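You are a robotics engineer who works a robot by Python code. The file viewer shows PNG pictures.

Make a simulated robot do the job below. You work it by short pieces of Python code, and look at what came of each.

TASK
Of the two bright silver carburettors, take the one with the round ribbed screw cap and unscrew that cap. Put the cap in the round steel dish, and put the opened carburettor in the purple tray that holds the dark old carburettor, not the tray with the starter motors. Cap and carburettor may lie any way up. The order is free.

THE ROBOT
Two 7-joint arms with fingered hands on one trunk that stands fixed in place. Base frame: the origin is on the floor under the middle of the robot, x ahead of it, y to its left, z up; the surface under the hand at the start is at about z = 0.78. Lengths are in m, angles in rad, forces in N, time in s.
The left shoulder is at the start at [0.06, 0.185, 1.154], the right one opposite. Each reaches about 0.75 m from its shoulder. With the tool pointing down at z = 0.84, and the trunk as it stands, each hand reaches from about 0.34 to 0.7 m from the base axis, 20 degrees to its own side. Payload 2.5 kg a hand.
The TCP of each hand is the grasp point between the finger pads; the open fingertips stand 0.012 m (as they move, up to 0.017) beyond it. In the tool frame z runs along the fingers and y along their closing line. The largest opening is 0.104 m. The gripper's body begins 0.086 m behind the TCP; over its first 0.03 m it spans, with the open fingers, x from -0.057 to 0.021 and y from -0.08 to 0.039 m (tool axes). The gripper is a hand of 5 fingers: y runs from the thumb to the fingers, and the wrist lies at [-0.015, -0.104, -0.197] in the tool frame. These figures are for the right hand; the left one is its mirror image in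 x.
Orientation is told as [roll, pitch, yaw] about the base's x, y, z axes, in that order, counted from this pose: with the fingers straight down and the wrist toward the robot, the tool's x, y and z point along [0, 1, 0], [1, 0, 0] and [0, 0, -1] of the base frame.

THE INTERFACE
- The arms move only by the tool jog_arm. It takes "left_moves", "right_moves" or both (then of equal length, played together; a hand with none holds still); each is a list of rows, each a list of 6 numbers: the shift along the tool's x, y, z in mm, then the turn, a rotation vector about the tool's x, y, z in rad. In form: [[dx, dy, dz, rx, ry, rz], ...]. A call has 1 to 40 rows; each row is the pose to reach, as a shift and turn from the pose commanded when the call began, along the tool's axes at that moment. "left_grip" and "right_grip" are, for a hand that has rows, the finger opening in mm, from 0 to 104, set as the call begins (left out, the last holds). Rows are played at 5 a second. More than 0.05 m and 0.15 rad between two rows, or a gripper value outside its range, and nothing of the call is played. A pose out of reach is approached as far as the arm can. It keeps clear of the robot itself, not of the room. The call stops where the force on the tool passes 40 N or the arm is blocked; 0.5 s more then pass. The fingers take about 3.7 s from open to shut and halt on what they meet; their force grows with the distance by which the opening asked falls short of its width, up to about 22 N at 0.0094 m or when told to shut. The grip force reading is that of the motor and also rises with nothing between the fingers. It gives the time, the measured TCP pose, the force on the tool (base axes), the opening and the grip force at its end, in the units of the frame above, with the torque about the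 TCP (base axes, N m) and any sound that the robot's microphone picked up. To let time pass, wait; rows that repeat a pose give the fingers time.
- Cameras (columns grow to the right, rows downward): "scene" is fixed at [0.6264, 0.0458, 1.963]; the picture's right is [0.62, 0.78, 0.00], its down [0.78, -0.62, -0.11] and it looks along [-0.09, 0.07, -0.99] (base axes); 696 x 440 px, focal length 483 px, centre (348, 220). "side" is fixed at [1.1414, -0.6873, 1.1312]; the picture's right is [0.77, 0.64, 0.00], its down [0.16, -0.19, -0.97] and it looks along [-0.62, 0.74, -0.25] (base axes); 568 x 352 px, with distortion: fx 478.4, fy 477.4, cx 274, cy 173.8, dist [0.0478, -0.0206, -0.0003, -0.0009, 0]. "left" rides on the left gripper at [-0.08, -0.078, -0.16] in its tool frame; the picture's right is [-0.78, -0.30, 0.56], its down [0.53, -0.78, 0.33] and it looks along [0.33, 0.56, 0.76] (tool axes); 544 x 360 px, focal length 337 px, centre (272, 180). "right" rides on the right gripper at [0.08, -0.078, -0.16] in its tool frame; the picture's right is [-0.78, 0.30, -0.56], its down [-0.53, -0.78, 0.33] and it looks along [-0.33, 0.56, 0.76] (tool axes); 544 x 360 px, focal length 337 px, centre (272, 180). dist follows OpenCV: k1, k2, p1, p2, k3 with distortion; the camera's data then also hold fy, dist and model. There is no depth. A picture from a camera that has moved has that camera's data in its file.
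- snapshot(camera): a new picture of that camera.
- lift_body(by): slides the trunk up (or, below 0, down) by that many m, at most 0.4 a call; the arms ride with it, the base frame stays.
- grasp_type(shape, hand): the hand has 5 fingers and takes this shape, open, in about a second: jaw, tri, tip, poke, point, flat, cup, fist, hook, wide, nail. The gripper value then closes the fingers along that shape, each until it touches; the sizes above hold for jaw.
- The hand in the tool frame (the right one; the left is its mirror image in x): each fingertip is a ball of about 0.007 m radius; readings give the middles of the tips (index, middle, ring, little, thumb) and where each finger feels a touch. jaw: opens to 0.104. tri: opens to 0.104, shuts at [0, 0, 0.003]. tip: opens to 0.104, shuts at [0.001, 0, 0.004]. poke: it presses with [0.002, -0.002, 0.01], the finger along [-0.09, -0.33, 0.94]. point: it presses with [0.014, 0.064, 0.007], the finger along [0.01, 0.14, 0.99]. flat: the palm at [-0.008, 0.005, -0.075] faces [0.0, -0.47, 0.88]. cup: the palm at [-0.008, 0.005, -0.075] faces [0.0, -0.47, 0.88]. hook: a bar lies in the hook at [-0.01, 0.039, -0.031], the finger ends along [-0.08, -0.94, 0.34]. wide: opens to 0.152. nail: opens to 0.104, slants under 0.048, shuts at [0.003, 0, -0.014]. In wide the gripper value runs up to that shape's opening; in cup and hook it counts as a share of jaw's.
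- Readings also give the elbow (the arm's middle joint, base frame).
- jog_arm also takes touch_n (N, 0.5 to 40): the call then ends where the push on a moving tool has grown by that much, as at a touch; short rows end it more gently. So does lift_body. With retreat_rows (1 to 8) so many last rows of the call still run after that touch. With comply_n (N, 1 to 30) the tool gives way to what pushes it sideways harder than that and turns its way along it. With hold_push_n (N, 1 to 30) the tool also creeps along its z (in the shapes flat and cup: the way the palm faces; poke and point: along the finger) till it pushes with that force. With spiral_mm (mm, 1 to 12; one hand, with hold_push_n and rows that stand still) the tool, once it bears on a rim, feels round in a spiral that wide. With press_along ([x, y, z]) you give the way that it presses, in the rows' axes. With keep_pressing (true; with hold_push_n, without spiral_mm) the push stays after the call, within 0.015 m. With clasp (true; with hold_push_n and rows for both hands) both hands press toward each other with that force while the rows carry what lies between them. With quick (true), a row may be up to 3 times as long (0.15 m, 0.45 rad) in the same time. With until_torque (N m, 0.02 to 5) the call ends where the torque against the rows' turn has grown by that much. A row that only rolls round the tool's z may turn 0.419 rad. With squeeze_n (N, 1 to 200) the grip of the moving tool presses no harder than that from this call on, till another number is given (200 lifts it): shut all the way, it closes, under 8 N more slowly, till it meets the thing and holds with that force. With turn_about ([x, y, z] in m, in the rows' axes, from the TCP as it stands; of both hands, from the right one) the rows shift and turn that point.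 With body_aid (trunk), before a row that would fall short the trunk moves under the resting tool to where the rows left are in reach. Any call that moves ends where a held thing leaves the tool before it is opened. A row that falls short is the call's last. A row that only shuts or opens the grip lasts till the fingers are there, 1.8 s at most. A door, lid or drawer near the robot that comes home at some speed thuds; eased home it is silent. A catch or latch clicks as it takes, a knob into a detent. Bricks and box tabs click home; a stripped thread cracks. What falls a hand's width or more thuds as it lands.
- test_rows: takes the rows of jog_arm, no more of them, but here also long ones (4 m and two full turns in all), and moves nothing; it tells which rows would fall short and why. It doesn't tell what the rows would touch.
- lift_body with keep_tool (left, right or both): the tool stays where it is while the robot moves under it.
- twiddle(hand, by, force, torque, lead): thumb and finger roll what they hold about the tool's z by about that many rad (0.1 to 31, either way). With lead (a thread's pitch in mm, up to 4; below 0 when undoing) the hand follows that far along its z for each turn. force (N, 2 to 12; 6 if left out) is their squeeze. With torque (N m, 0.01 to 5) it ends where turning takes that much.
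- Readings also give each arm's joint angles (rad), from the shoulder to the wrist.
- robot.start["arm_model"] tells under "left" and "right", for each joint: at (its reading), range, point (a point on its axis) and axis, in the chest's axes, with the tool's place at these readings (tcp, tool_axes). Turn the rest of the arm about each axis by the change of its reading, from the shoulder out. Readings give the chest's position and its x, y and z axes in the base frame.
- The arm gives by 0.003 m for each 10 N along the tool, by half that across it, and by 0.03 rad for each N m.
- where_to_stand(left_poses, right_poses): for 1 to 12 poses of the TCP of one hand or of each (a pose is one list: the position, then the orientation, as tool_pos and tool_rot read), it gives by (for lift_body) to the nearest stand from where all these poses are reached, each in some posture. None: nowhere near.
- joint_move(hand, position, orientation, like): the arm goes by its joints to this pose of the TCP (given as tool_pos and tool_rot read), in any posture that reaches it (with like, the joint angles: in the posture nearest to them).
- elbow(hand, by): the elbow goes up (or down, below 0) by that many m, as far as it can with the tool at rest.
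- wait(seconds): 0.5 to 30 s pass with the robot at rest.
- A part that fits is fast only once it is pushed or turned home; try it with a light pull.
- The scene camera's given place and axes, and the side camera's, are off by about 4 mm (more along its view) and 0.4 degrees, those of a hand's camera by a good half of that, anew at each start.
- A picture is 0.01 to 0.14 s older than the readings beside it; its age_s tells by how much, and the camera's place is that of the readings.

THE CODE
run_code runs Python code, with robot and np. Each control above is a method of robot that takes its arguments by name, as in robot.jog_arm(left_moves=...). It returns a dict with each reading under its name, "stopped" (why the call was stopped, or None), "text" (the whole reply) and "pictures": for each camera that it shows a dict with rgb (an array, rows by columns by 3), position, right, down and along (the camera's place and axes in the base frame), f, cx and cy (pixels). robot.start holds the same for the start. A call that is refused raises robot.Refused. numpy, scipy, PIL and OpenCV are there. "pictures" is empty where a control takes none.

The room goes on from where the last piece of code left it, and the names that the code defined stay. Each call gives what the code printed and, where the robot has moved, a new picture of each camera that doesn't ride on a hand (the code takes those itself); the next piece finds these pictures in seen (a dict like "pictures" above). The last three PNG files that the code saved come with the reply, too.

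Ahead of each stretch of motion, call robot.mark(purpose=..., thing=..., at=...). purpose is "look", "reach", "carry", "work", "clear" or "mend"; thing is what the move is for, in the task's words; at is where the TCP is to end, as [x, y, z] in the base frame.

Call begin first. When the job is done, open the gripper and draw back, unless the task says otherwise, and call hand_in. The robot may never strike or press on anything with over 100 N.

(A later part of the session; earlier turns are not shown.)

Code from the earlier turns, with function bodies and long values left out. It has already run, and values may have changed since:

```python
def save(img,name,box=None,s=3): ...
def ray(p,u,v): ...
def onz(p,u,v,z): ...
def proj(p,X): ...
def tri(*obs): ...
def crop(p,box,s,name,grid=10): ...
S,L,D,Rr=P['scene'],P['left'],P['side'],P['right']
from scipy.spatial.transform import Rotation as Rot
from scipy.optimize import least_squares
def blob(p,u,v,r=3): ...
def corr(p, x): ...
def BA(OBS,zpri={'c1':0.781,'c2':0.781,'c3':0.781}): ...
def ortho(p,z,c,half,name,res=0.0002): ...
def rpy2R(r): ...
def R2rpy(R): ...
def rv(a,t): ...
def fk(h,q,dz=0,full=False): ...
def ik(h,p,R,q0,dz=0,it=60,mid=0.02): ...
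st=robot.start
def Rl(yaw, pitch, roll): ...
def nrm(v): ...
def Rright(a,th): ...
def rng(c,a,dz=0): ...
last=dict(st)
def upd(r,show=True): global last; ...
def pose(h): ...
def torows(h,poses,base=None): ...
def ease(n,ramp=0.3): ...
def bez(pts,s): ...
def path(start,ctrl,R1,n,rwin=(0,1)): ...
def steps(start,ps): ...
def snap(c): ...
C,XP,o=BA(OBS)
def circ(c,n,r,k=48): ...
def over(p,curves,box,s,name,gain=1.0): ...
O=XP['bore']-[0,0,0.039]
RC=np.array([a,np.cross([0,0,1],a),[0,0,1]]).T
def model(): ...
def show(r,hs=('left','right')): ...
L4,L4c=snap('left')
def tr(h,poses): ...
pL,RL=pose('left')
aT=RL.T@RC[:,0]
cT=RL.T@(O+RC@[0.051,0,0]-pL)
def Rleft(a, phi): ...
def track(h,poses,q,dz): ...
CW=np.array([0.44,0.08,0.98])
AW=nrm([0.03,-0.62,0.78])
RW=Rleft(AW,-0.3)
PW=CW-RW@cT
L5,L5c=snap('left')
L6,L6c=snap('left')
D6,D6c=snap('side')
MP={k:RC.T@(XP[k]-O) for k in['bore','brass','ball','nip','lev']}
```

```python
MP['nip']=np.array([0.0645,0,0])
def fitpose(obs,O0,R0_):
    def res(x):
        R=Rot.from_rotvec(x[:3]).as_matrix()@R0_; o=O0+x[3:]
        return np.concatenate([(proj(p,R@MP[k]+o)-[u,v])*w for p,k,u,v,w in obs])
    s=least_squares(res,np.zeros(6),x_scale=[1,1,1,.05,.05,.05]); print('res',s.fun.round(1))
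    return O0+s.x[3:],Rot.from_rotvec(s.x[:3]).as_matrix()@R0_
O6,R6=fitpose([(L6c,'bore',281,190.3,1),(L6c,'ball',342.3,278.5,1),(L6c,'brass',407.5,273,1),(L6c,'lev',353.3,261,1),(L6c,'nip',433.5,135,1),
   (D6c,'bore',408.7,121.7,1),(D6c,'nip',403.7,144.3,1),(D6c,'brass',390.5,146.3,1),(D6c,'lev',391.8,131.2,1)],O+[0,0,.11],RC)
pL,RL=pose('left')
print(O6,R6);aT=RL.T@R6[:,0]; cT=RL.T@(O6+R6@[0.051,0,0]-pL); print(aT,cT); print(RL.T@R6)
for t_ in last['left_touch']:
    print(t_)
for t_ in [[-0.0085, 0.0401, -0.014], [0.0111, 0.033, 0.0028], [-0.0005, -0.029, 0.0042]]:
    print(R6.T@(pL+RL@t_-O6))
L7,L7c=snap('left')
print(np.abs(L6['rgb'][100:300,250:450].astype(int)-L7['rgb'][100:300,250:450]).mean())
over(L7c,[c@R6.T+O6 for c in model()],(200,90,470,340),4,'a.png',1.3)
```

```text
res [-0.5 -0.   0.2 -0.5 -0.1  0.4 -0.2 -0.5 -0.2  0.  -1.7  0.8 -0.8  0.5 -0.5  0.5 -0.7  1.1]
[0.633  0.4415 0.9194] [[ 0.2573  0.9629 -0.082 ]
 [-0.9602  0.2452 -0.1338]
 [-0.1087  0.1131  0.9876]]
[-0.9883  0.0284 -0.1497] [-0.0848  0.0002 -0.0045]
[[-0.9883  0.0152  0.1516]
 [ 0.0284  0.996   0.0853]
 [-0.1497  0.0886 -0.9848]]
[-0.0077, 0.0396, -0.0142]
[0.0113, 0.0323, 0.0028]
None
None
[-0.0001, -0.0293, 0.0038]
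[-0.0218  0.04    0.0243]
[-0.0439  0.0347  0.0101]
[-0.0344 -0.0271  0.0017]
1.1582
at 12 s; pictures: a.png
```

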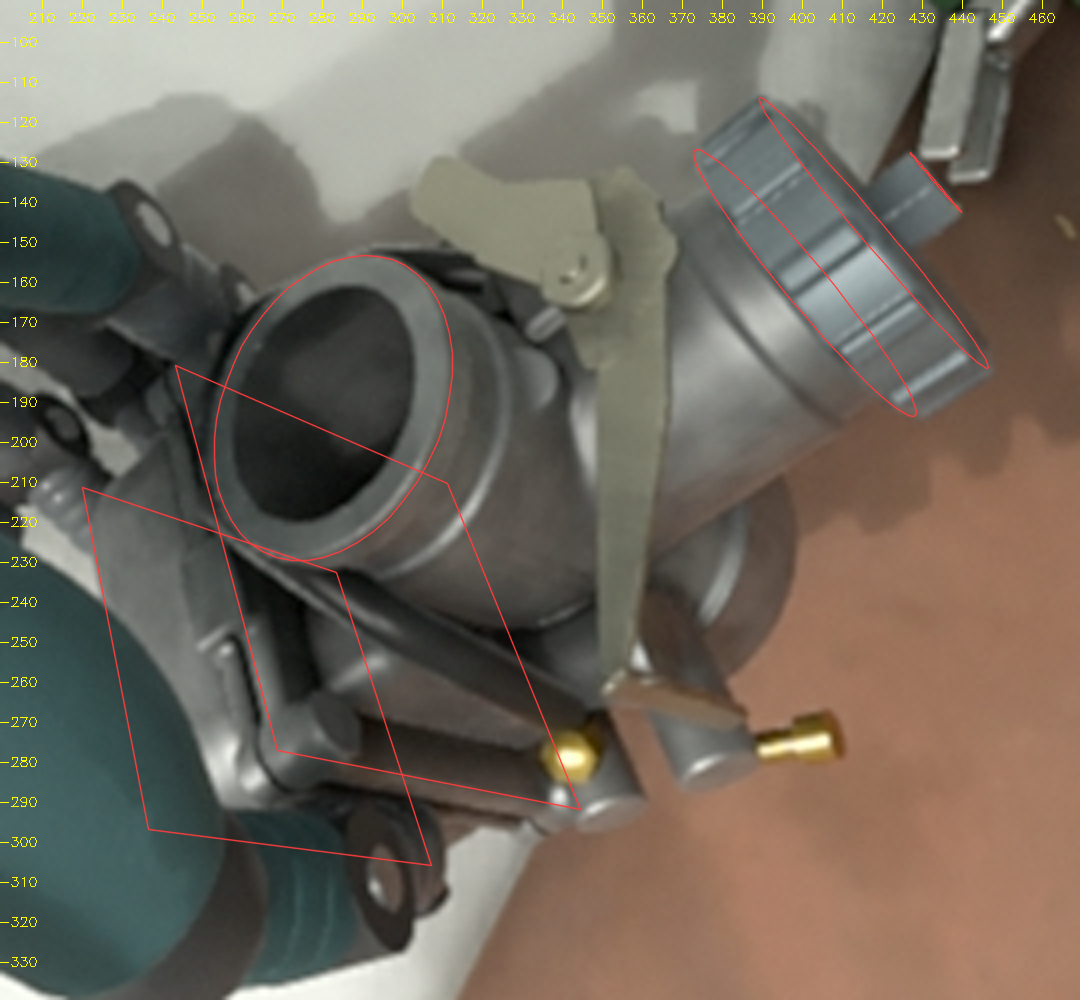

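```python
def segd(a,b,c,d):
    t=np.linspace(0,1,12)[:,None]; A=a+(b-a)*t; B=c+(d-c)*t
    return np.linalg.norm(A[:,None]-B[None],axis=2).min()
def caps(h,p,R,el,dz=0):
    m=np.array([1 if h=='right' else -1,1,1]); T=lambda v:p+R@(np.array(v)*m)
    sh=np.array([0.06,-0.185*m[0],1.154+dz]); w=T([-0.015,-0.104,-0.197])
    return {'up':(sh,el,0.052),'fore':(el,w,0.045),'neck':(w,T([-0.015,-0.04,-0.11]),0.043),'palm':(T([-0.017,-0.03,-0.10]),T([-0.017,0.03,-0.065]),0.04),
      'fing':(T([-0.015,0.05,-0.05]),T([-0.01,0.04,-0.012]),0.025),'thumb':(T([0,-0.04,-0.07]),T([0,-0.04,0]),0.014),'cam':(T([0.08,-0.078,-0.16]),T([0.088,-0.092,-0.18]),0.027),'stalk':(T([0.08,-0.085,-0.17]),T([0,-0.06,-0.14]),0.012)}
def clear(A,B):
    return min((round(segd(a[0],a[1],b[0],b[1])-a[2]-b[2],3),i,j) for i,a in A.items() for j,b in B.items())
CW=np.array([0.44,0.08,0.98]); AW=nrm([0.02,-0.60,0.80])
RW=Rleft(AW,-0.3); PW=CW-RW@cT; TH0=-3.6
pR,RR=pose('right')
N=34
def rpath(p0,a0,th0,p1,a1,th1,n,ramp=0.15):
    return [(p0+(p1-p0)*s,Rright(nrm(a0+(a1-a0)*s),th0+(th1-th0)*s)) for s in ease(n,ramp)]
pr=rpath(pR,np.array([0,0,1.]),0,CW+0.055*AW,AW,TH0,30)
pl=path((pL,RL),[pL+[-0.06,-0.08,0.03],PW],RW,26,(0,0.9))+[(PW,RW)]*4
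print(steps((pR,RR),pr),steps((pL,RL),pl))
TR=track('right',pr,last['right_joint angles'],0);TL=track('left',pl,last['left_joint angles'],0)
print([clear(caps('right',*a,x[8:]),caps('left',*b,y[8:])) for a,b,x,y in list(zip(pr,pl,TR,TL))[::3]])
print(TL[-1].round(2),PW,RW)
ths=np.arange(TH0,2.81,0.4); tw=[(CW,Rright(AW,th)) for th in ths]
TT=track('right',tw,TR[-1][:7],0)
for th,a_,x in zip(ths,tw,TT): print(round(th,1),x.round(2),clear(caps('right',*a_,x[8:]),caps('left',PW,RW,TL[-1][8:])))
t=robot.test_rows(left_moves=torows('left',pl[1::2]+[(PW,RW)]*len(tw)),right_moves=torows('right',pr[1::2]+tw));print(t['text'])
```

```text
(np.float64(0.004171794122639176), 0.13659846945319287) (np.float64(0.01896935401601161), 0.05961860158220646)
[(np.float64(0.208), 'cam', 'cam'), (np.float64(0.177), 'cam', 'cam'), (np.float64(0.152), 'cam', 'cam'), (np.float64(0.164), 'fore', 'cam'), (np.float64(0.157), 'fore', 'cam'), (np.float64(0.166), 'neck', 'cam'), (np.float64(0.153), 'thumb', 'fing'), (np.float64(0.126), 'thumb', 'fing'), (np.float64(0.114), 'fing', 'cam'), (np.float64(0.096), 'fing', 'cam')]
[ 0.24  1.06 -0.4   2.05  1.2  -0.72  0.85  0.    0.11  0.42  1.02] [0.4402 0.1373 0.9174] [[ 0.0037  0.9995  0.0319]
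 [ 0.7136  0.0197 -0.7003]
 [-0.7006  0.0254 -0.7131]]
-3.6 [ 1.48  0.14 -1.53  0.79 -0.57  1.57  0.87  0.    0.33 -0.2   1.13] (np.float64(0.055), 'fing', 'thumb')
-3.2 [ 1.54 -0.01 -1.55  0.62 -0.71  1.77  0.54  0.    0.33 -0.16  1.15] (np.float64(0.056), 'thumb', 'fing')
-2.8 [ 1.6  -0.07 -1.59  0.63 -0.85  1.83  0.24  0.    0.33 -0.15  1.16] (np.float64(0.053), 'thumb', 'fing')
-2.4 [ 1.67 -0.05 -1.63  0.81 -0.99  1.78  0.01  0.    0.33 -0.15  1.18] (np.float64(0.049), 'thumb', 'palm')
-2.0 [ 1.73  0.01 -1.67  1.06 -1.13  1.67 -0.18  0.    0.33 -0.17  1.19] (np.float64(0.046), 'thumb', 'palm')
-1.6 [ 1.79  0.08 -1.7   1.32 -1.31  1.53 -0.34  0.    0.33 -0.19  1.21] (np.float64(0.047), 'thumb', 'palm')
-1.2 [ 1.82  0.17 -1.73  1.57 -1.52  1.38 -0.48  0.    0.32 -0.21  1.22] (np.float64(0.051), 'thumb', 'palm')
-0.8 [ 1.84  0.26 -1.78  1.79 -1.77  1.23 -0.61  0.    0.32 -0.24  1.22] (np.float64(0.054), 'thumb', 'thumb')
-0.4 [ 1.82  0.38 -1.83  1.96 -2.07  1.06 -0.77  0.    0.31 -0.27  1.21] (np.float64(0.055), 'thumb', 'thumb')
-0.0 [ 1.75  0.5  -1.85  2.04 -2.36  0.85 -1.    0.    0.3  -0.3   1.19] (np.float64(0.058), 'thumb', 'thumb')
0.4 [ 1.66  0.61 -1.86  2.02 -2.54  0.55 -1.3   0.    0.29 -0.32  1.17] (np.float64(0.055), 'fing', 'fing')
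0.8 [ 1.66  0.64 -1.93  1.91 -2.58  0.15 -1.63  0.    0.29 -0.33  1.17] (np.float64(0.051), 'fing', 'palm')
1.2 [ 1.74  0.57 -2.09  1.72 -2.63 -0.28 -1.85  0.    0.3  -0.32  1.18] (np.float64(0.046), 'fing', 'palm')
1.6 [ 1.75  0.46 -2.16  1.49 -2.76 -0.67 -1.99  0.    0.31 -0.29  1.19] (np.float64(0.046), 'fing', 'palm')
2.0 [ 1.76  0.32 -2.21  1.23 -2.83 -1.02 -2.19  0.    0.32 -0.25  1.19] (np.float64(0.048), 'fing', 'palm')
2.4 [ 1.78  0.13 -2.33  0.97 -2.83 -1.34 -2.44  0.    0.33 -0.21  1.2 ] (np.float64(0.053), 'fing', 'palm')
2.8 [ 1.8  -0.05 -2.48  0.73 -2.83 -1.59 -2.71  0.    0.33 -0.16  1.2 ] (np.float64(0.055), 'fing', 'thumb')
right hand would fall short: row 9, 10, 11, 12, 13 (row 9: joint 6 at its end (1 is at the shoulder); short by 0.004 m and 0.14 rad; another posture of the arm reaches the last pose; with body_aid the robot looks for a place from which the rows are in reach)
left fingertips at the last pose, as now bent (base frame): [[0.481, 0.13, 0.921], [0.479, 0.142, 0.909], [0.474, 0.157, 0.9], [0.477, 0.175, 0.898], [0.407, 0.133, 0.915]]
right fingertips at the last pose, as now bent (base frame): [[0.381, 0.09, 0.986], [0.386, 0.104, 0.995], [0.456, 0.066, 1.033], [0.46, 0.071, 1.043], [0.494, 0.065, 0.966]]
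at 12 s; pictures: scene, side
```

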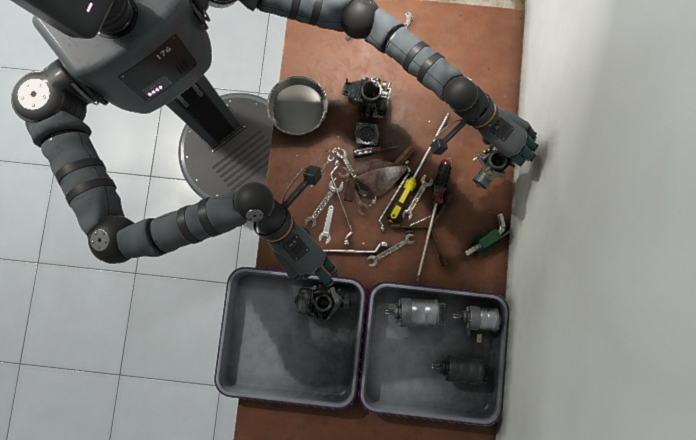

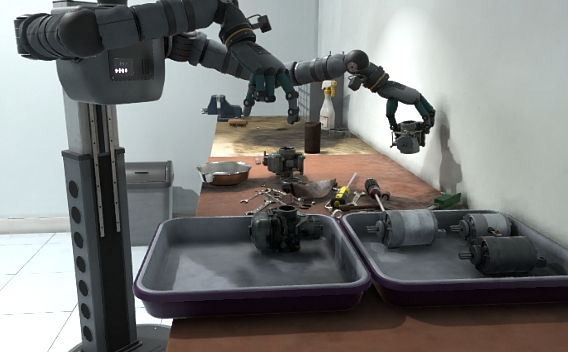

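```python
CW=np.array([0.43,0.07,0.985]); AW=nrm([0.02,-0.61,0.79])
RW=Rleft(AW,-0.3); PW=CW-RW@cT
def rpath(p0,a0,th0,p1,a1,th1,n,m,ramp=0.15):
    e2=list(ease(m))+[1]*(n-m)
    return [(p0+(p1-p0)*k,Rright(nrm(a0+(a1-a0)*k),th0+(th1-th0)*s)) for s,k in zip(ease(n,ramp),e2)]
pr=rpath(pR,np.array([0,0,1.]),0,CW+0.05*AW,AW,TH0,31,17)
pl=path((pL,RL),[pL+[-0.06,-0.08,0.03],PW],RW,28,(0,0.8))+[(PW,RW)]*3
print(steps((pR,RR),pr),steps((pL,RL),pl))
tw=[(CW,Rright(AW,th)) for th in ths]
t=robot.test_rows(left_moves=torows('left',pl[::2]+[(PW,RW)]*len(tw)),right_moves=torows('right',pr[::2]+tw));print(t['text'])
if t['text'].startswith('every'):
    robot.mark(purpose='carry',thing='silver carburettor with the ribbed screw cap',at=[float(v) for v in PW])
    show(robot.jog_arm(left_moves=torows('left',pl),right_moves=torows('right',pr),right_grip=62))
    L8,L8c=snap('left');R8,R8c=snap('right');D8,D8c=snap('side');S8,S8c=snap('scene')
    p8,Q8=pose('left'); OT=RL.T@(O6-pL); RT=RL.T@R6
    cu=[c@(Q8@RT).T+p8+Q8@OT for c in model()]
    over(L8c,cu,(184,0,544,360),3,'a.png',1.3)
    over(R8c,cu,(0,60,400,360),3,'b.png',1.3)
    over(D8c,cu,(170,20,330,190),6,'c.png',1.3)
```

```text
(np.float64(0.00892678600863333), 0.1394271384353796) (np.float64(0.01818078562378434), 0.061555602800101146)
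every row is in reach
left fingertips at the last pose, as now bent (base frame): [[0.471, 0.121, 0.927], [0.469, 0.133, 0.915], [0.464, 0.148, 0.906], [0.467, 0.167, 0.905], [0.397, 0.124, 0.921]]
right fingertips at the last pose, as now bent (base frame): [[0.371, 0.08, 0.991], [0.376, 0.093, 1.0], [0.446, 0.055, 1.038], [0.45, 0.06, 1.048], [0.484, 0.055, 0.971]]
t: 18.9
left_tool_pos: [0.4287, 0.1272, 0.9253]
left_tool_rot: [-0.768, -0.026, 0.021]
left_ft_force: [-0.3, 0.3, -4.4]
left_ft_torque: [0.05, 0.03, 0.01]
left_width: 0.0527
left_finger_force: 22.1
left_fingertips: [[-0.0051, 0.0409, 0.0038], [0.0102, 0.0383, 0.0044], [0.0271, 0.0328, 0.0], [0.0421, 0.037, -0.0122], [0.0008, -0.0325, 0.0027]]
left_touch: [[-0.0065, 0.0403, -0.0131], [0.0108, 0.0345, 0.0039], [0.0227, 0.0294, -0.0012], -, [-0.0001, -0.0287, 0.0024]]
left_joint angles: [0.14, 0.925, -0.216, 2.147, 1.108, -0.897, 0.862]
left_elbow: [0.103, 0.3981, 0.9905]
right_tool_pos: [0.4295, 0.039, 1.0252]
right_tool_rot: [-0.598, -0.291, 2.779]
right_ft_force: [0.2, -1.2, 0.5]
right_ft_torque: [-0.02, -0.03, 0.0]
right_width: 0.0618
right_finger_force: 0.1
right_fingertips: [[0.0084, 0.0391, 0.0036], [-0.0091, 0.0381, 0.0039], [-0.0246, -0.0076, -0.056], [-0.0358, -0.008, -0.0625], [-0.0004, -0.0387, 0.0033]]
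right_joint angles: [1.566, 0.34, -1.52, 1.038, -0.506, 1.569, 0.956]
right_elbow: [0.3192, -0.2551, 1.1516]
left joints allow a turn about the tool's z of: [3.316, -2.443]
right joints allow a turn about the tool's z of: [2.967, -6.283]
chest position: [0.0046, 0.0015, 1.1515]
at 19 s; pictures: scene, side, a.png, b.png, c.png
```

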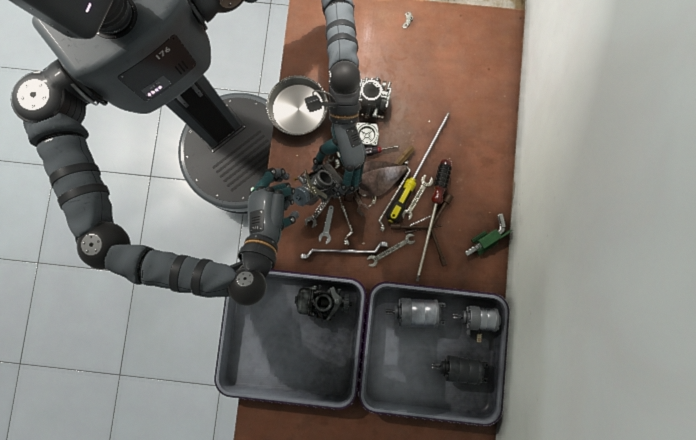

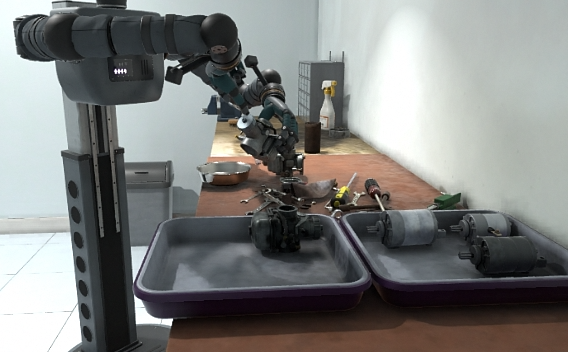

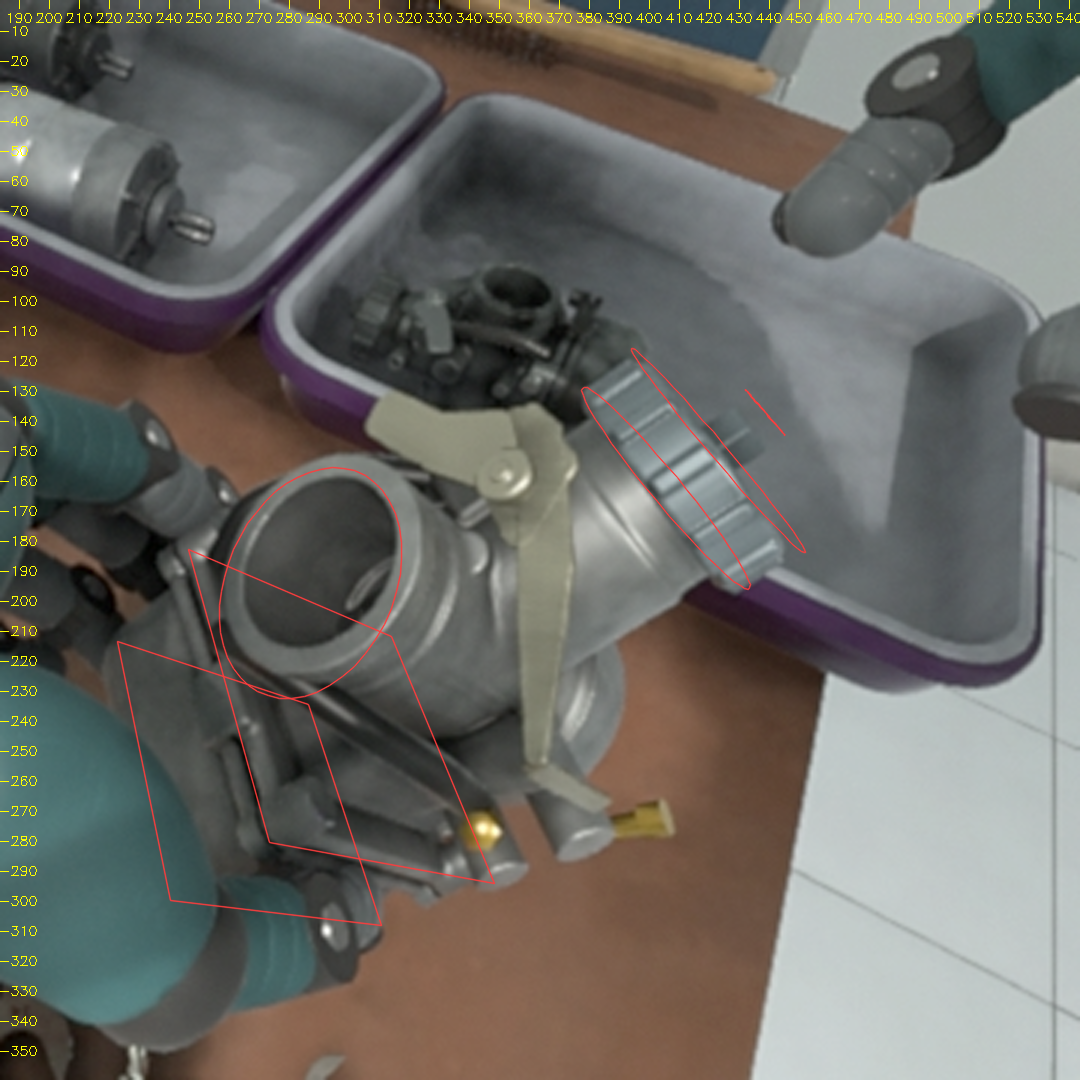

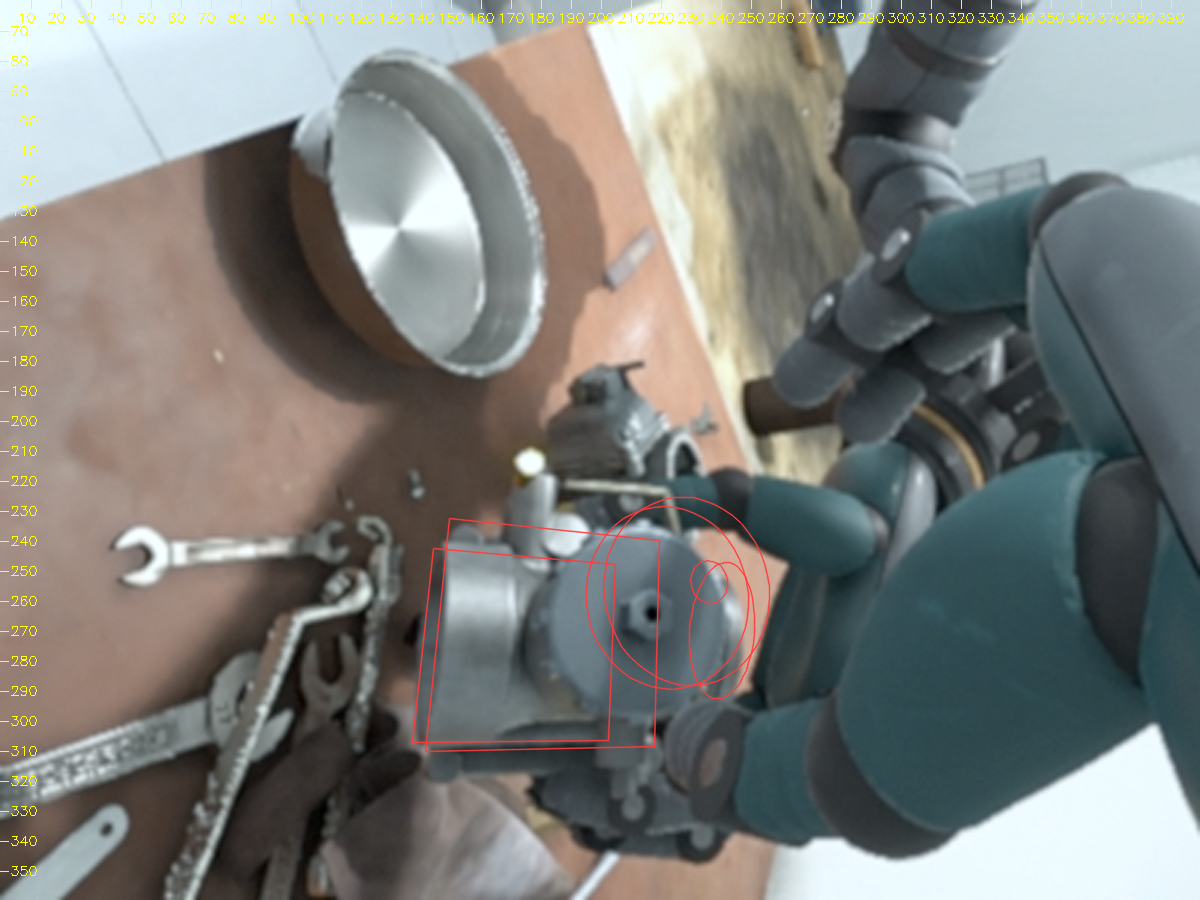

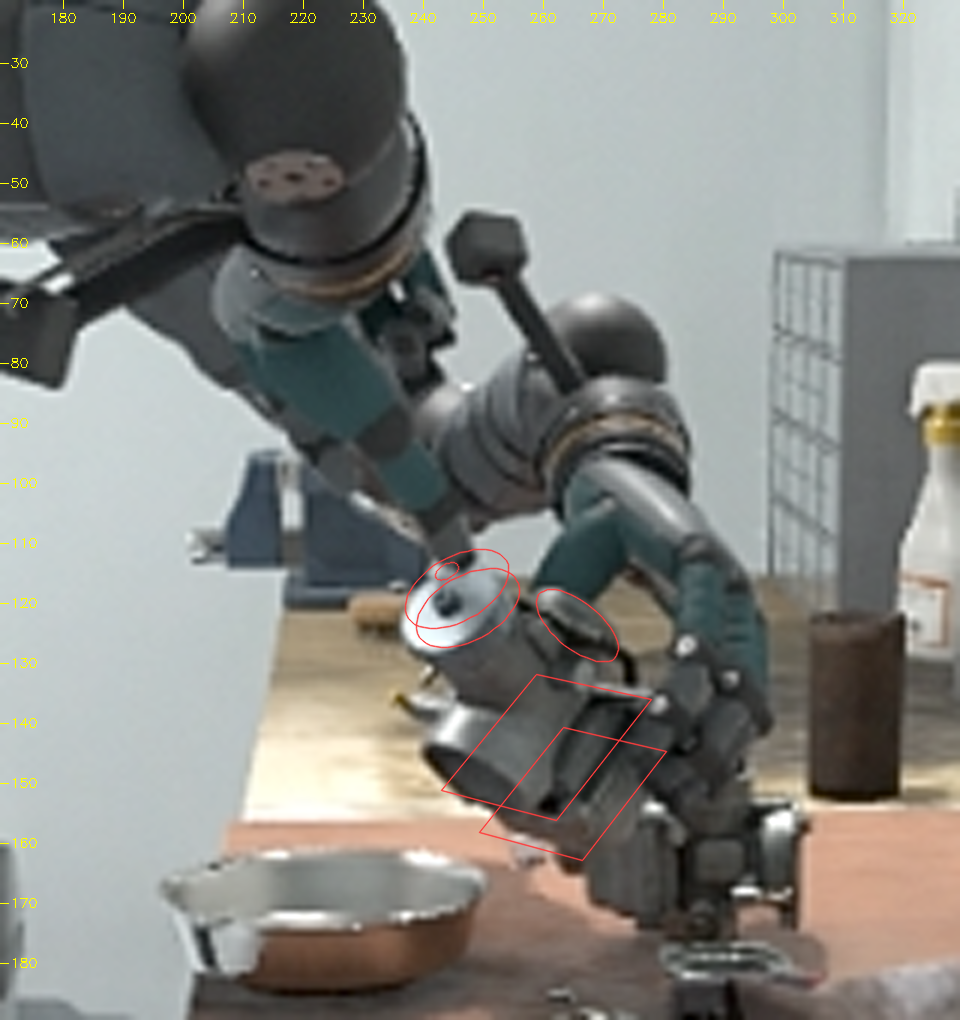

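```python
def camtool(p,pp,R):
    return R.T@(p['position']-pp), R.T@np.array([p['right'],p['down'],p['along']]).T
CT={'left':camtool(L,np.array(st['left_tool_pos']),rpy2R(st['left_tool_rot'])),'right':camtool(Rr,np.array(st['right_tool_pos']),rpy2R(st['right_tool_rot']))}
def toolfrom(p,h):
    M=np.array([p['right'],p['down'],p['along']]).T; R=M@CT[h][1].T; U,_,Vt=np.linalg.svd(R);R=U@Vt
    return p['position']-R@CT[h][0],R
L9,L9c=snap('left');R9,R9c=snap('right');D9,D9c=snap('side');S9,S9c=snap('scene')
for h,p in[('left',L8),('left',L9),('right',R8),('right',R9)]:
    a_,b_=toolfrom(p,h);print(h,a_,R2rpy(b_),last[h+'_tool_pos'],last[h+'_tool_rot'])
print(np.abs(L8['rgb'][100:300,250:450].astype(int)-L9['rgb'][100:300,250:450]).mean())
def tips(p,h,pp,R,idx=(0,1,4)):
    return [circ(pp+R@np.array(last[h+'_fingertips'][i]),pp+R@np.array(last[h+'_fingertips'][i])-p['position'],0.007) for i in idx]
pr9,Qr9=toolfrom(R9,'right')
over(L9c,tips(L9c,'right',pr9,Qr9),(244,30,544,310),4,'a.png',1.2)
over(R9c,tips(R9c,'right',pr9,Qr9),(130,160,320,345),6,'b.png',1.0)
over(S9c,tips(S9c,'right',pr9,Qr9),(250,140,370,240),9,'c.png',1.4)
```

```text
left [0.4307 0.1274 0.9252] [-0.7682 -0.0222  0.0198] [0.4287, 0.1272, 0.9253] [-0.768, -0.026, 0.021]
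left [0.4307 0.1274 0.9252] [-0.7682 -0.0222  0.0198] [0.4287, 0.1272, 0.9253] [-0.768, -0.026, 0.021]
right [0.4291 0.0393 1.0247] [-0.6025 -0.2912  2.7796] [0.4295, 0.039, 1.0252] [-0.598, -0.291, 2.779]
right [0.4291 0.0393 1.0247] [-0.6025 -0.2912  2.7796] [0.4295, 0.039, 1.0252] [-0.598, -0.291, 2.779]
5.878008333333334
at 19 s; pictures: a.png, b.png, c.png
```

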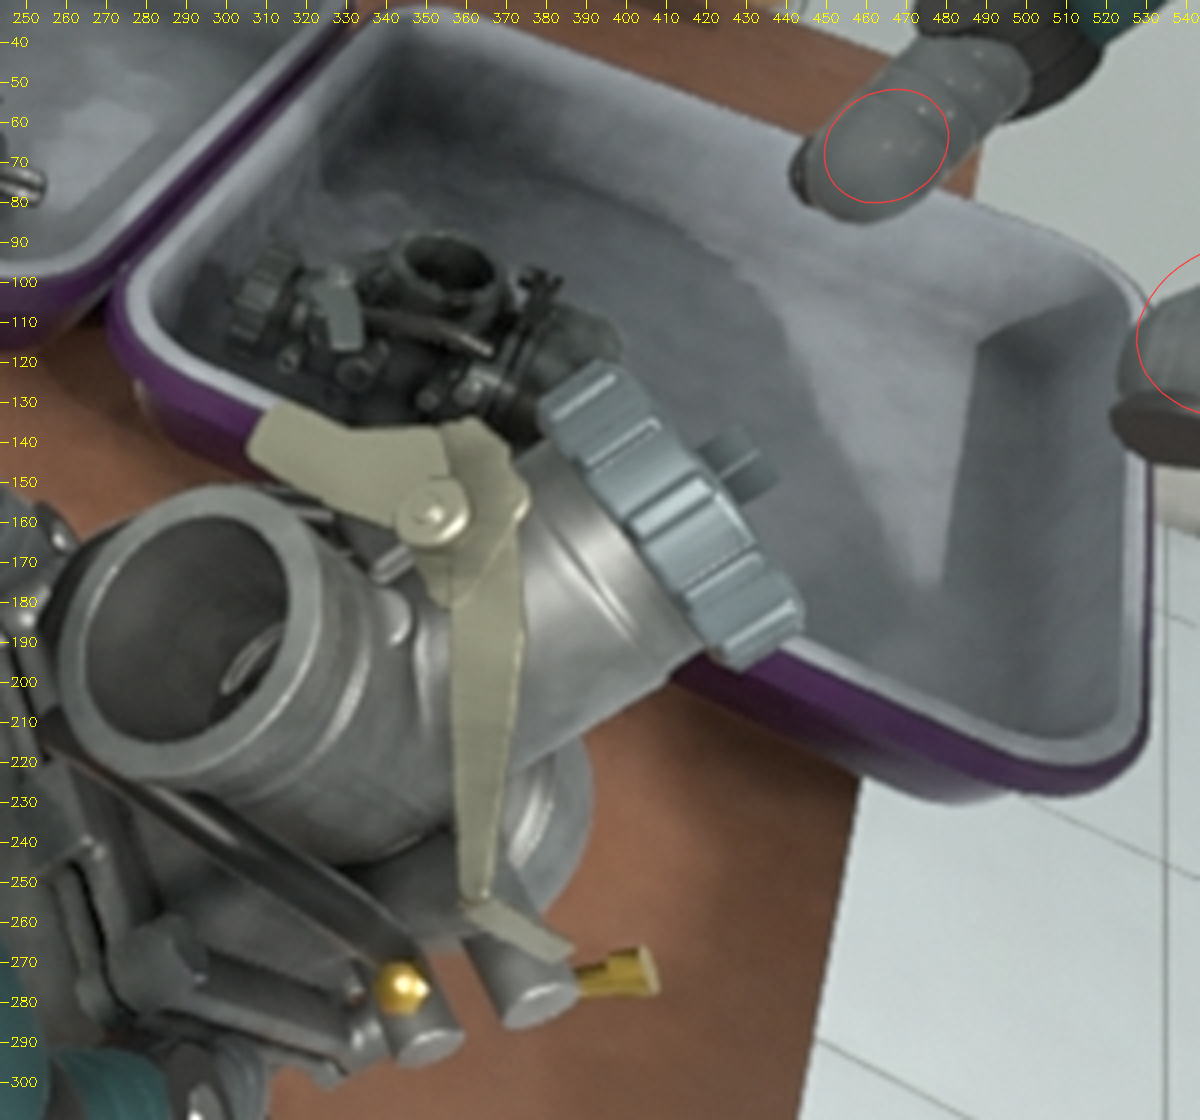

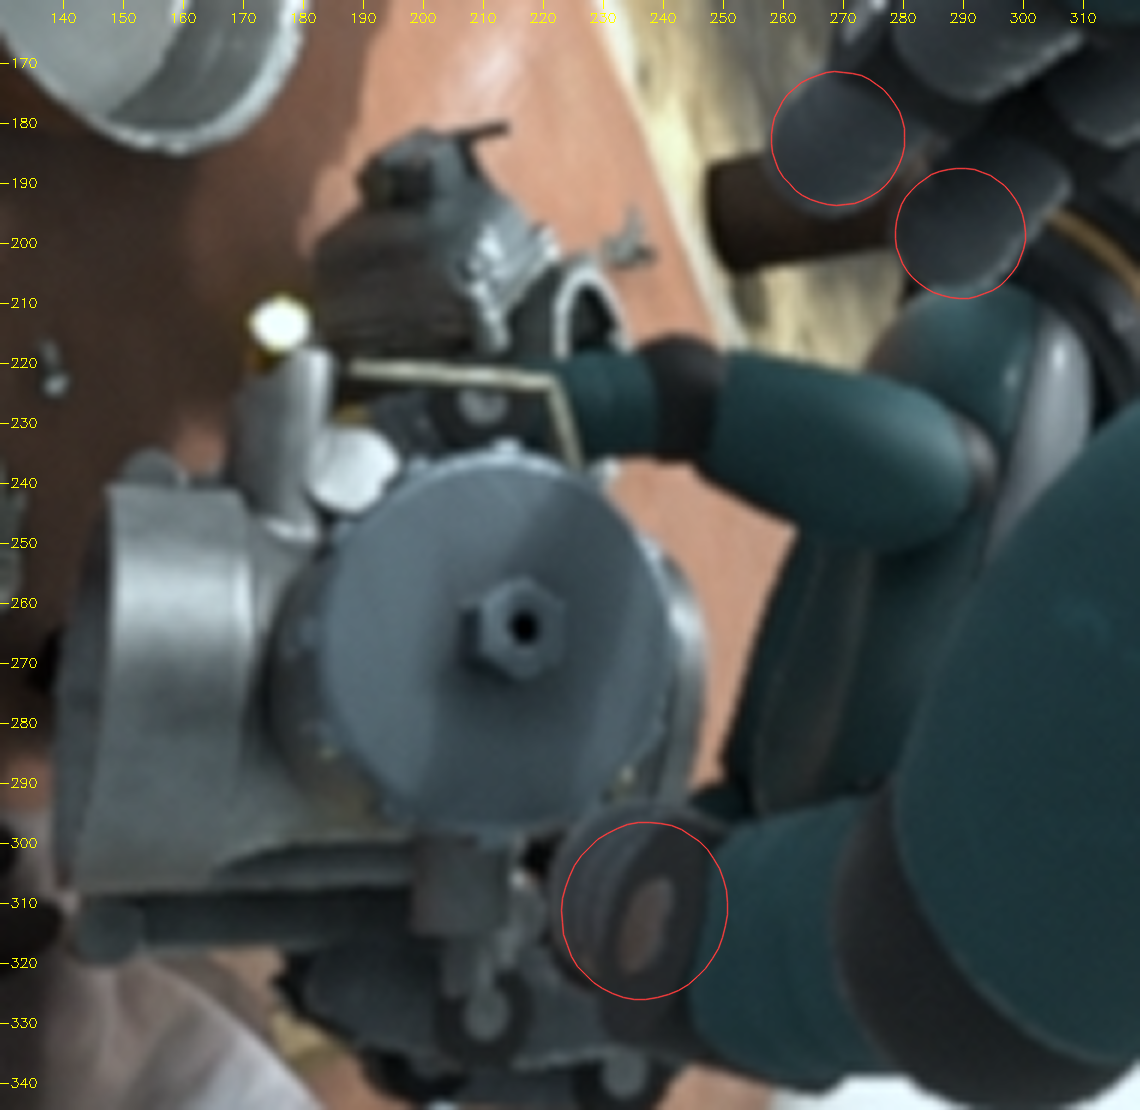

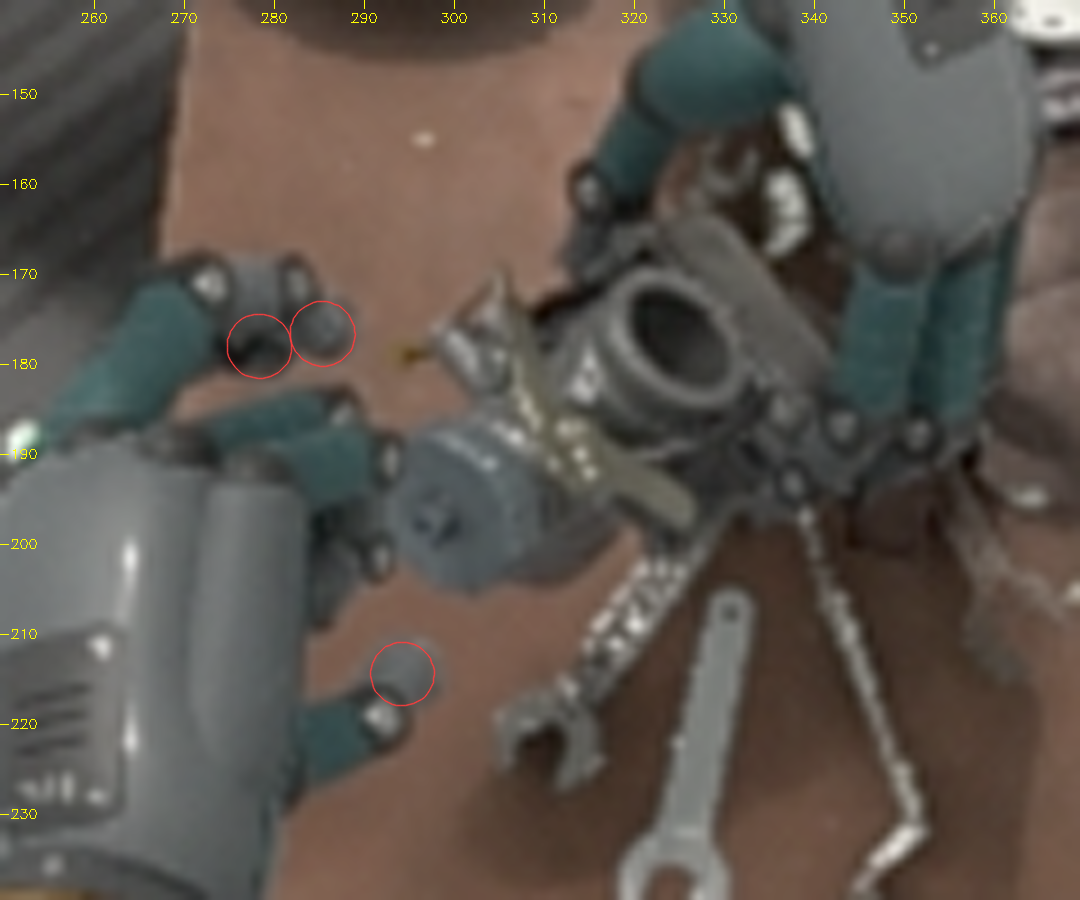

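```python
MP['top']=np.array([0.056,0,0]); MP['brass']=np.array([0.0172,-0.0426,-0.0178])
ob={'L':[('bore',291,187.5),('ball',344,276.3),('brass',405.5,272),('lev',362.5,255),('nip',433.5,142.3)],
    'R':[('nip',217,263.7),('top',212.3,266.7),('brass',176.2,213.3),('lev',221.8,223.5)],
    'S':[('nip',297.8,197.5),('bore',325,177),('brass',294,179),('lev',305.3,171.5)],
    'D':[('nip',243.7,119.7),('brass',235.7,135.7)]}
thumb=pr9+Qr9@np.array(last['right_fingertips'][4])
O0=p8+Q8@OT; Rq=Q8@RT
def res(x):
    R=Rot.from_rotvec(x[:3]).as_matrix()@Rq; o=O0+x[3:6]
    cams={'L':corr(L9,C['left']+x[6:12]),'R':R9c,'S':corr(S9,C['scene']+np.r_[0,0,0,x[12:14],0]),'D':corr(D9,C['side']+np.r_[0,0,0,x[14:16],0])}
    r=[(proj(cams[c],R@MP[k]+o)-[u,v])/(1.0 if c=='L' else 0.6) for c in ob for k,u,v in ob[c]]
    r+=[(proj(cams['L'],thumb)-[460.5,70.5])/2,(proj(cams['S'],thumb)-[294.9,214])/0.6,x[6:9]/0.004,x[9:12]/0.0015,x[12:16]/0.002]
    return np.concatenate(r)
s=least_squares(res,np.zeros(16),x_scale=0.01);print(s.fun.round(1),s.x)
O9=O0+s.x[3:6];RC9=Rot.from_rotvec(s.x[:3]).as_matrix()@Rq
cap=O9+RC9@[0.0512,0,0]; ax=RC9[:,0]
print(cap,ax,np.degrees(np.arccos(ax@AW)))
print('in right tool',Qr9.T@(cap-pr9),Qr9.T@ax)
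pl9,Ql9=toolfrom(L9,'left');print('in left',Ql9.T@(cap-pl9),Ql9.T@RC9)
for t_ in last['left_touch']:
    if t_: print(RC9.T@(pl9+Ql9@t_-O9))
cu=[c@RC9.T+O9 for c in model()]
over(corr(L9,C['left']+s.x[6:12]),cu,(244,90,484,310),4,'a.png',1.2)
over(R9c,cu,(130,190,290,345),6,'b.png',1.0)
for th0 in[-3.6]:
    tw=[(cap+0.003*ax,Rright(ax,th)) for th in np.arange(th0,3.01,0.3)]
    print(tr('right',tw)['text'])
```

```text
[ 0.4 -1.9 -0.7  0.2  0.4 -0.1  0.5  0.7 -0.6  0.7 -0.2  1.7  1.2 -1.   1.7 -0.3 -3.5 -0.  -1.3  1.4  0.  -0.1 -0.1 -0.4  0.4 -2.8 -0.2  0.   0.  -0.1  0.4
 -0.1  0.4  1.4  0.5  0.2  0.5  0.8 -1.3 -0.3 -1.  -0.5 -0.3 -0.1] [ 0.1606  0.0168  0.0342  0.0046 -0.0016 -0.0022  0.0018  0.0008  0.002   0.0012 -0.0019 -0.0004 -0.002  -0.0011 -0.0005 -0.0002]
[0.435  0.0616 0.9799] [ 0.0558 -0.7246  0.6869] 9.082131267048775
in right tool [ 0.0058 -0.0106  0.049 ] [ 0.1188 -0.0986 -0.988 ]
in left [-0.0853  0.0042  0.0065] [[-0.9983  0.0573 -0.007 ]
 [ 0.0567  0.996   0.0684]
 [ 0.0109  0.0678 -0.9976]]
[-0.0256  0.0391  0.0215]
[-0.043   0.0355  0.004 ]
[-0.0552  0.0307  0.0086]
[-0.0357 -0.0282  0.0012]
every row is in reach
right fingertips at the last pose, as now bent (base frame): [[0.397, 0.059, 0.979], [0.399, 0.07, 0.991], [0.45, 0.035, 1.037], [0.452, 0.038, 1.049], [0.474, 0.059, 0.975]]
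at 19 s; pictures: scene, side, a.png, b.png
```

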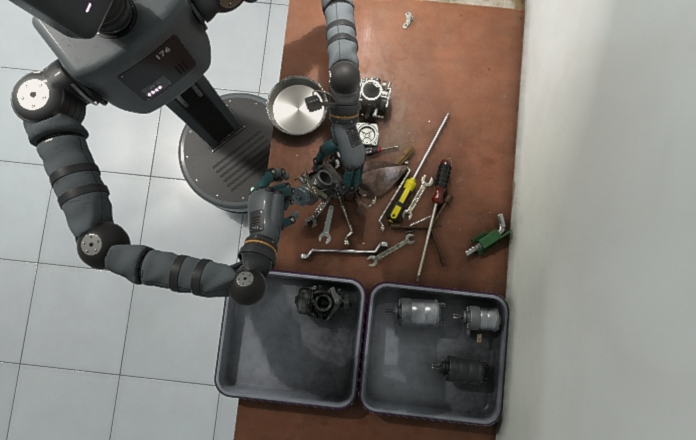

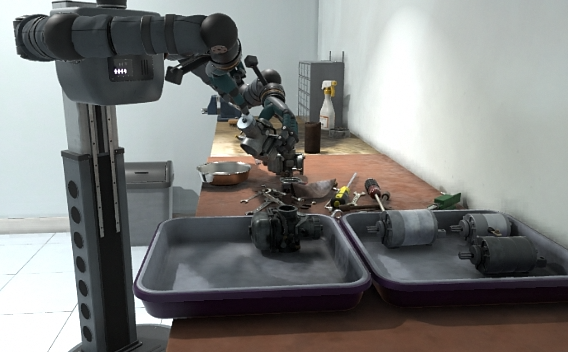

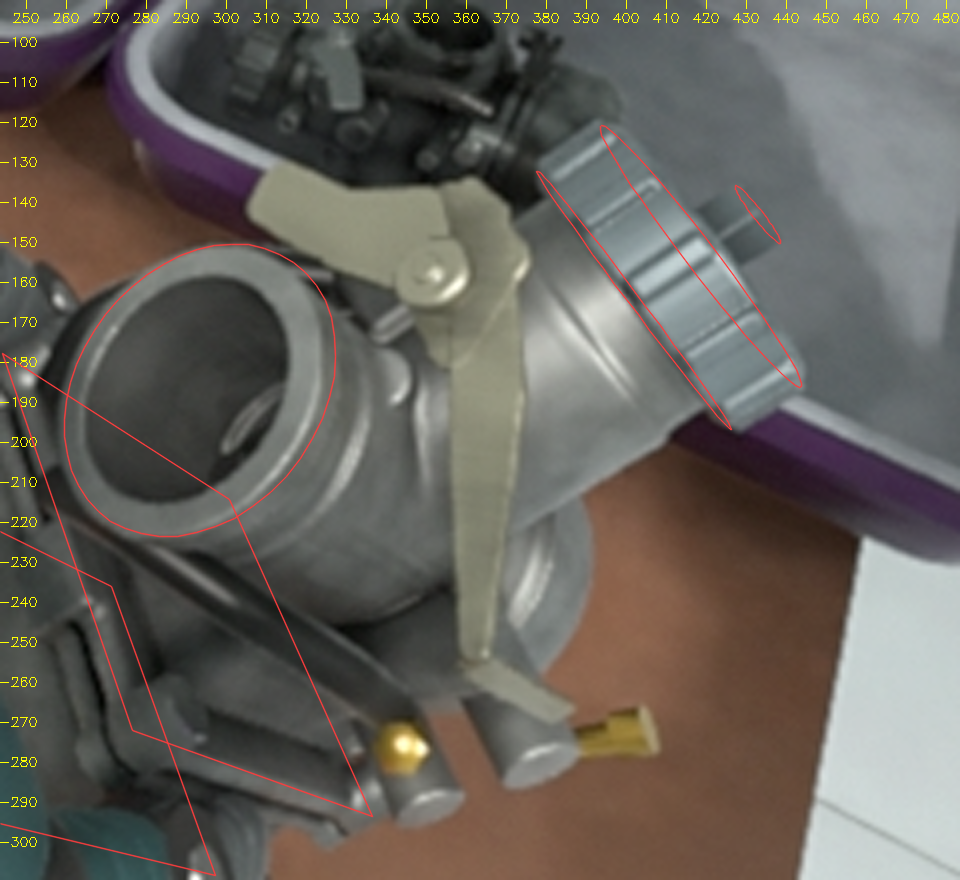

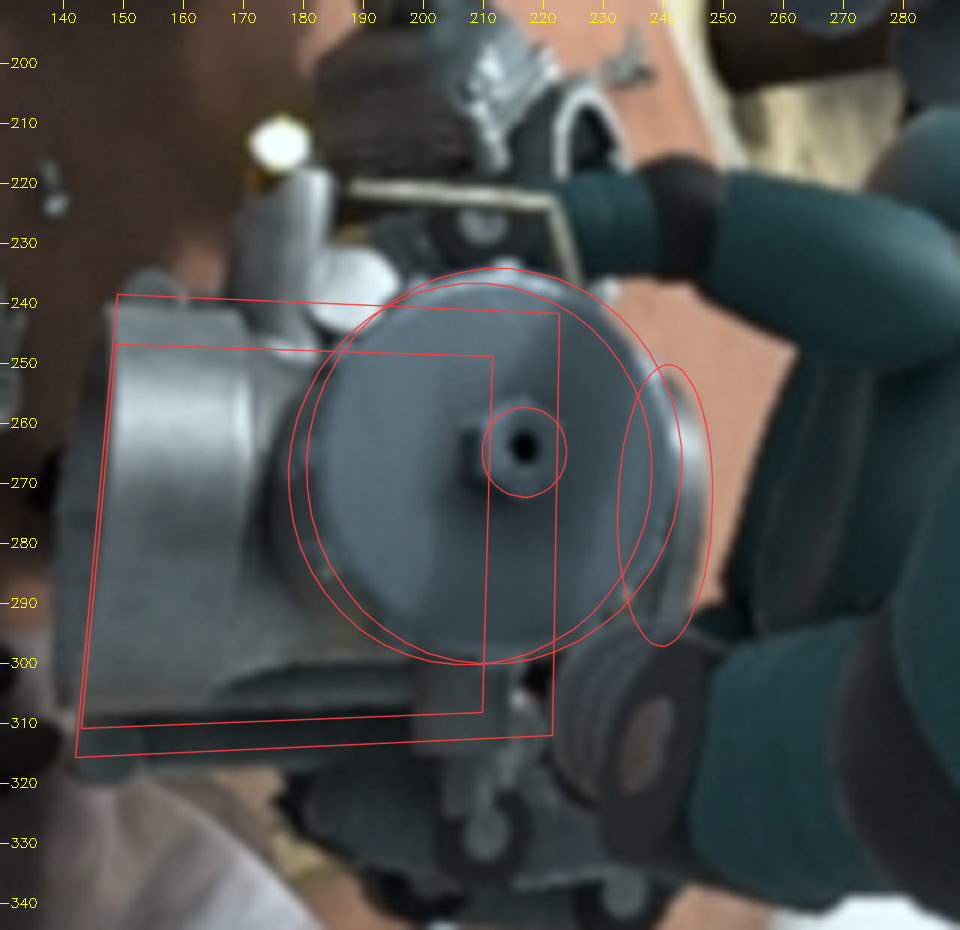

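```python
RGr=Rright(ax,TH0); PGr=cap+0.0033*ax
robot.mark(purpose='reach',thing='round ribbed screw cap',at=[float(v) for v in PGr])
base=((pr9+pose('right')[0])/2,Qr9)
ps=path(base,[PGr+0.028*ax,PGr],RGr,6,(0,0.7))
show(robot.jog_arm(right_moves=torows('right',ps,base)))
def look(cu,n='abc'):
    global Lx,Lxc,Rx,Rxc,Dx,Dxc,Sx,Sxc,prx,Qrx,plx,Qlx
    Lx,Lxc=snap('left');Rx,Rxc=snap('right');Dx,Dxc=snap('side');Sx,Sxc=snap('scene')
    prx,Qrx=toolfrom(Rx,'right');plx,Qlx=toolfrom(Lx,'left')
    Lq=dict(LFIX);Lq['rgb']=Lx['rgb']
    over(Lq,cu+tips(Lq,'right',prx,Qrx),(224,70,504,330),4,'a.png',1.2)
    over(Rxc,cu+tips(Rxc,'right',prx,Qrx),(150,150,350,345),5,'b.png',1.1)
    over(Dxc,cu+tips(Dxc,'right',prx,Qrx),(205,80,305,180),9,'c.png',1.2)
LFIX=corr(L9,C['left']+s.x[6:12])
look(cu[:4])
```

```text
t: 20.6
left_tool_pos: [0.4287, 0.1272, 0.9252]
left_tool_rot: [-0.768, -0.026, 0.021]
left_ft_force: [-0.4, -0.2, -4.8]
left_ft_torque: [0.08, 0.03, 0.02]
left_width: 0.0524
left_finger_force: 22.1
left_fingertips: [[-0.0051, 0.0409, 0.0038], [0.0102, 0.0383, 0.0044], [0.0271, 0.0328, 0.0], [0.0421, 0.037, -0.0122], [-0.0003, -0.0335, 0.0032]]
left_touch: [[-0.007, 0.0413, -0.0134], [0.0109, 0.0337, 0.0036], -, -, [-0.0014, -0.028, 0.0031]]
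left_joint angles: [0.14, 0.925, -0.216, 2.147, 1.107, -0.897, 0.862]
left_elbow: [0.103, 0.3981, 0.9905]
right_tool_pos: [0.4371, 0.0579, 0.9823]
right_tool_rot: [-0.74, -0.356, 2.854]
right_ft_force: [-0.8, -0.3, -1.1]
right_ft_torque: [-0.03, 0.01, 0.03]
right_width: 0.0618
right_finger_force: 0.1
right_fingertips: [[0.0084, 0.0391, 0.0036], [-0.0091, 0.0381, 0.0039], [-0.0246, -0.0076, -0.056], [-0.0358, -0.008, -0.0625], [-0.0004, -0.0387, 0.0033]]
right_joint angles: [1.417, 0.255, -1.492, 0.871, -0.494, 1.599, 0.75]
right_elbow: [0.3219, -0.2347, 1.1117]
right joints allow a turn about the tool's z of: [5.236, -6.283]
chest position: [0.0047, 0.0016, 1.1515]
at 21 s; pictures: scene, side, a.png, b.png, c.png
```

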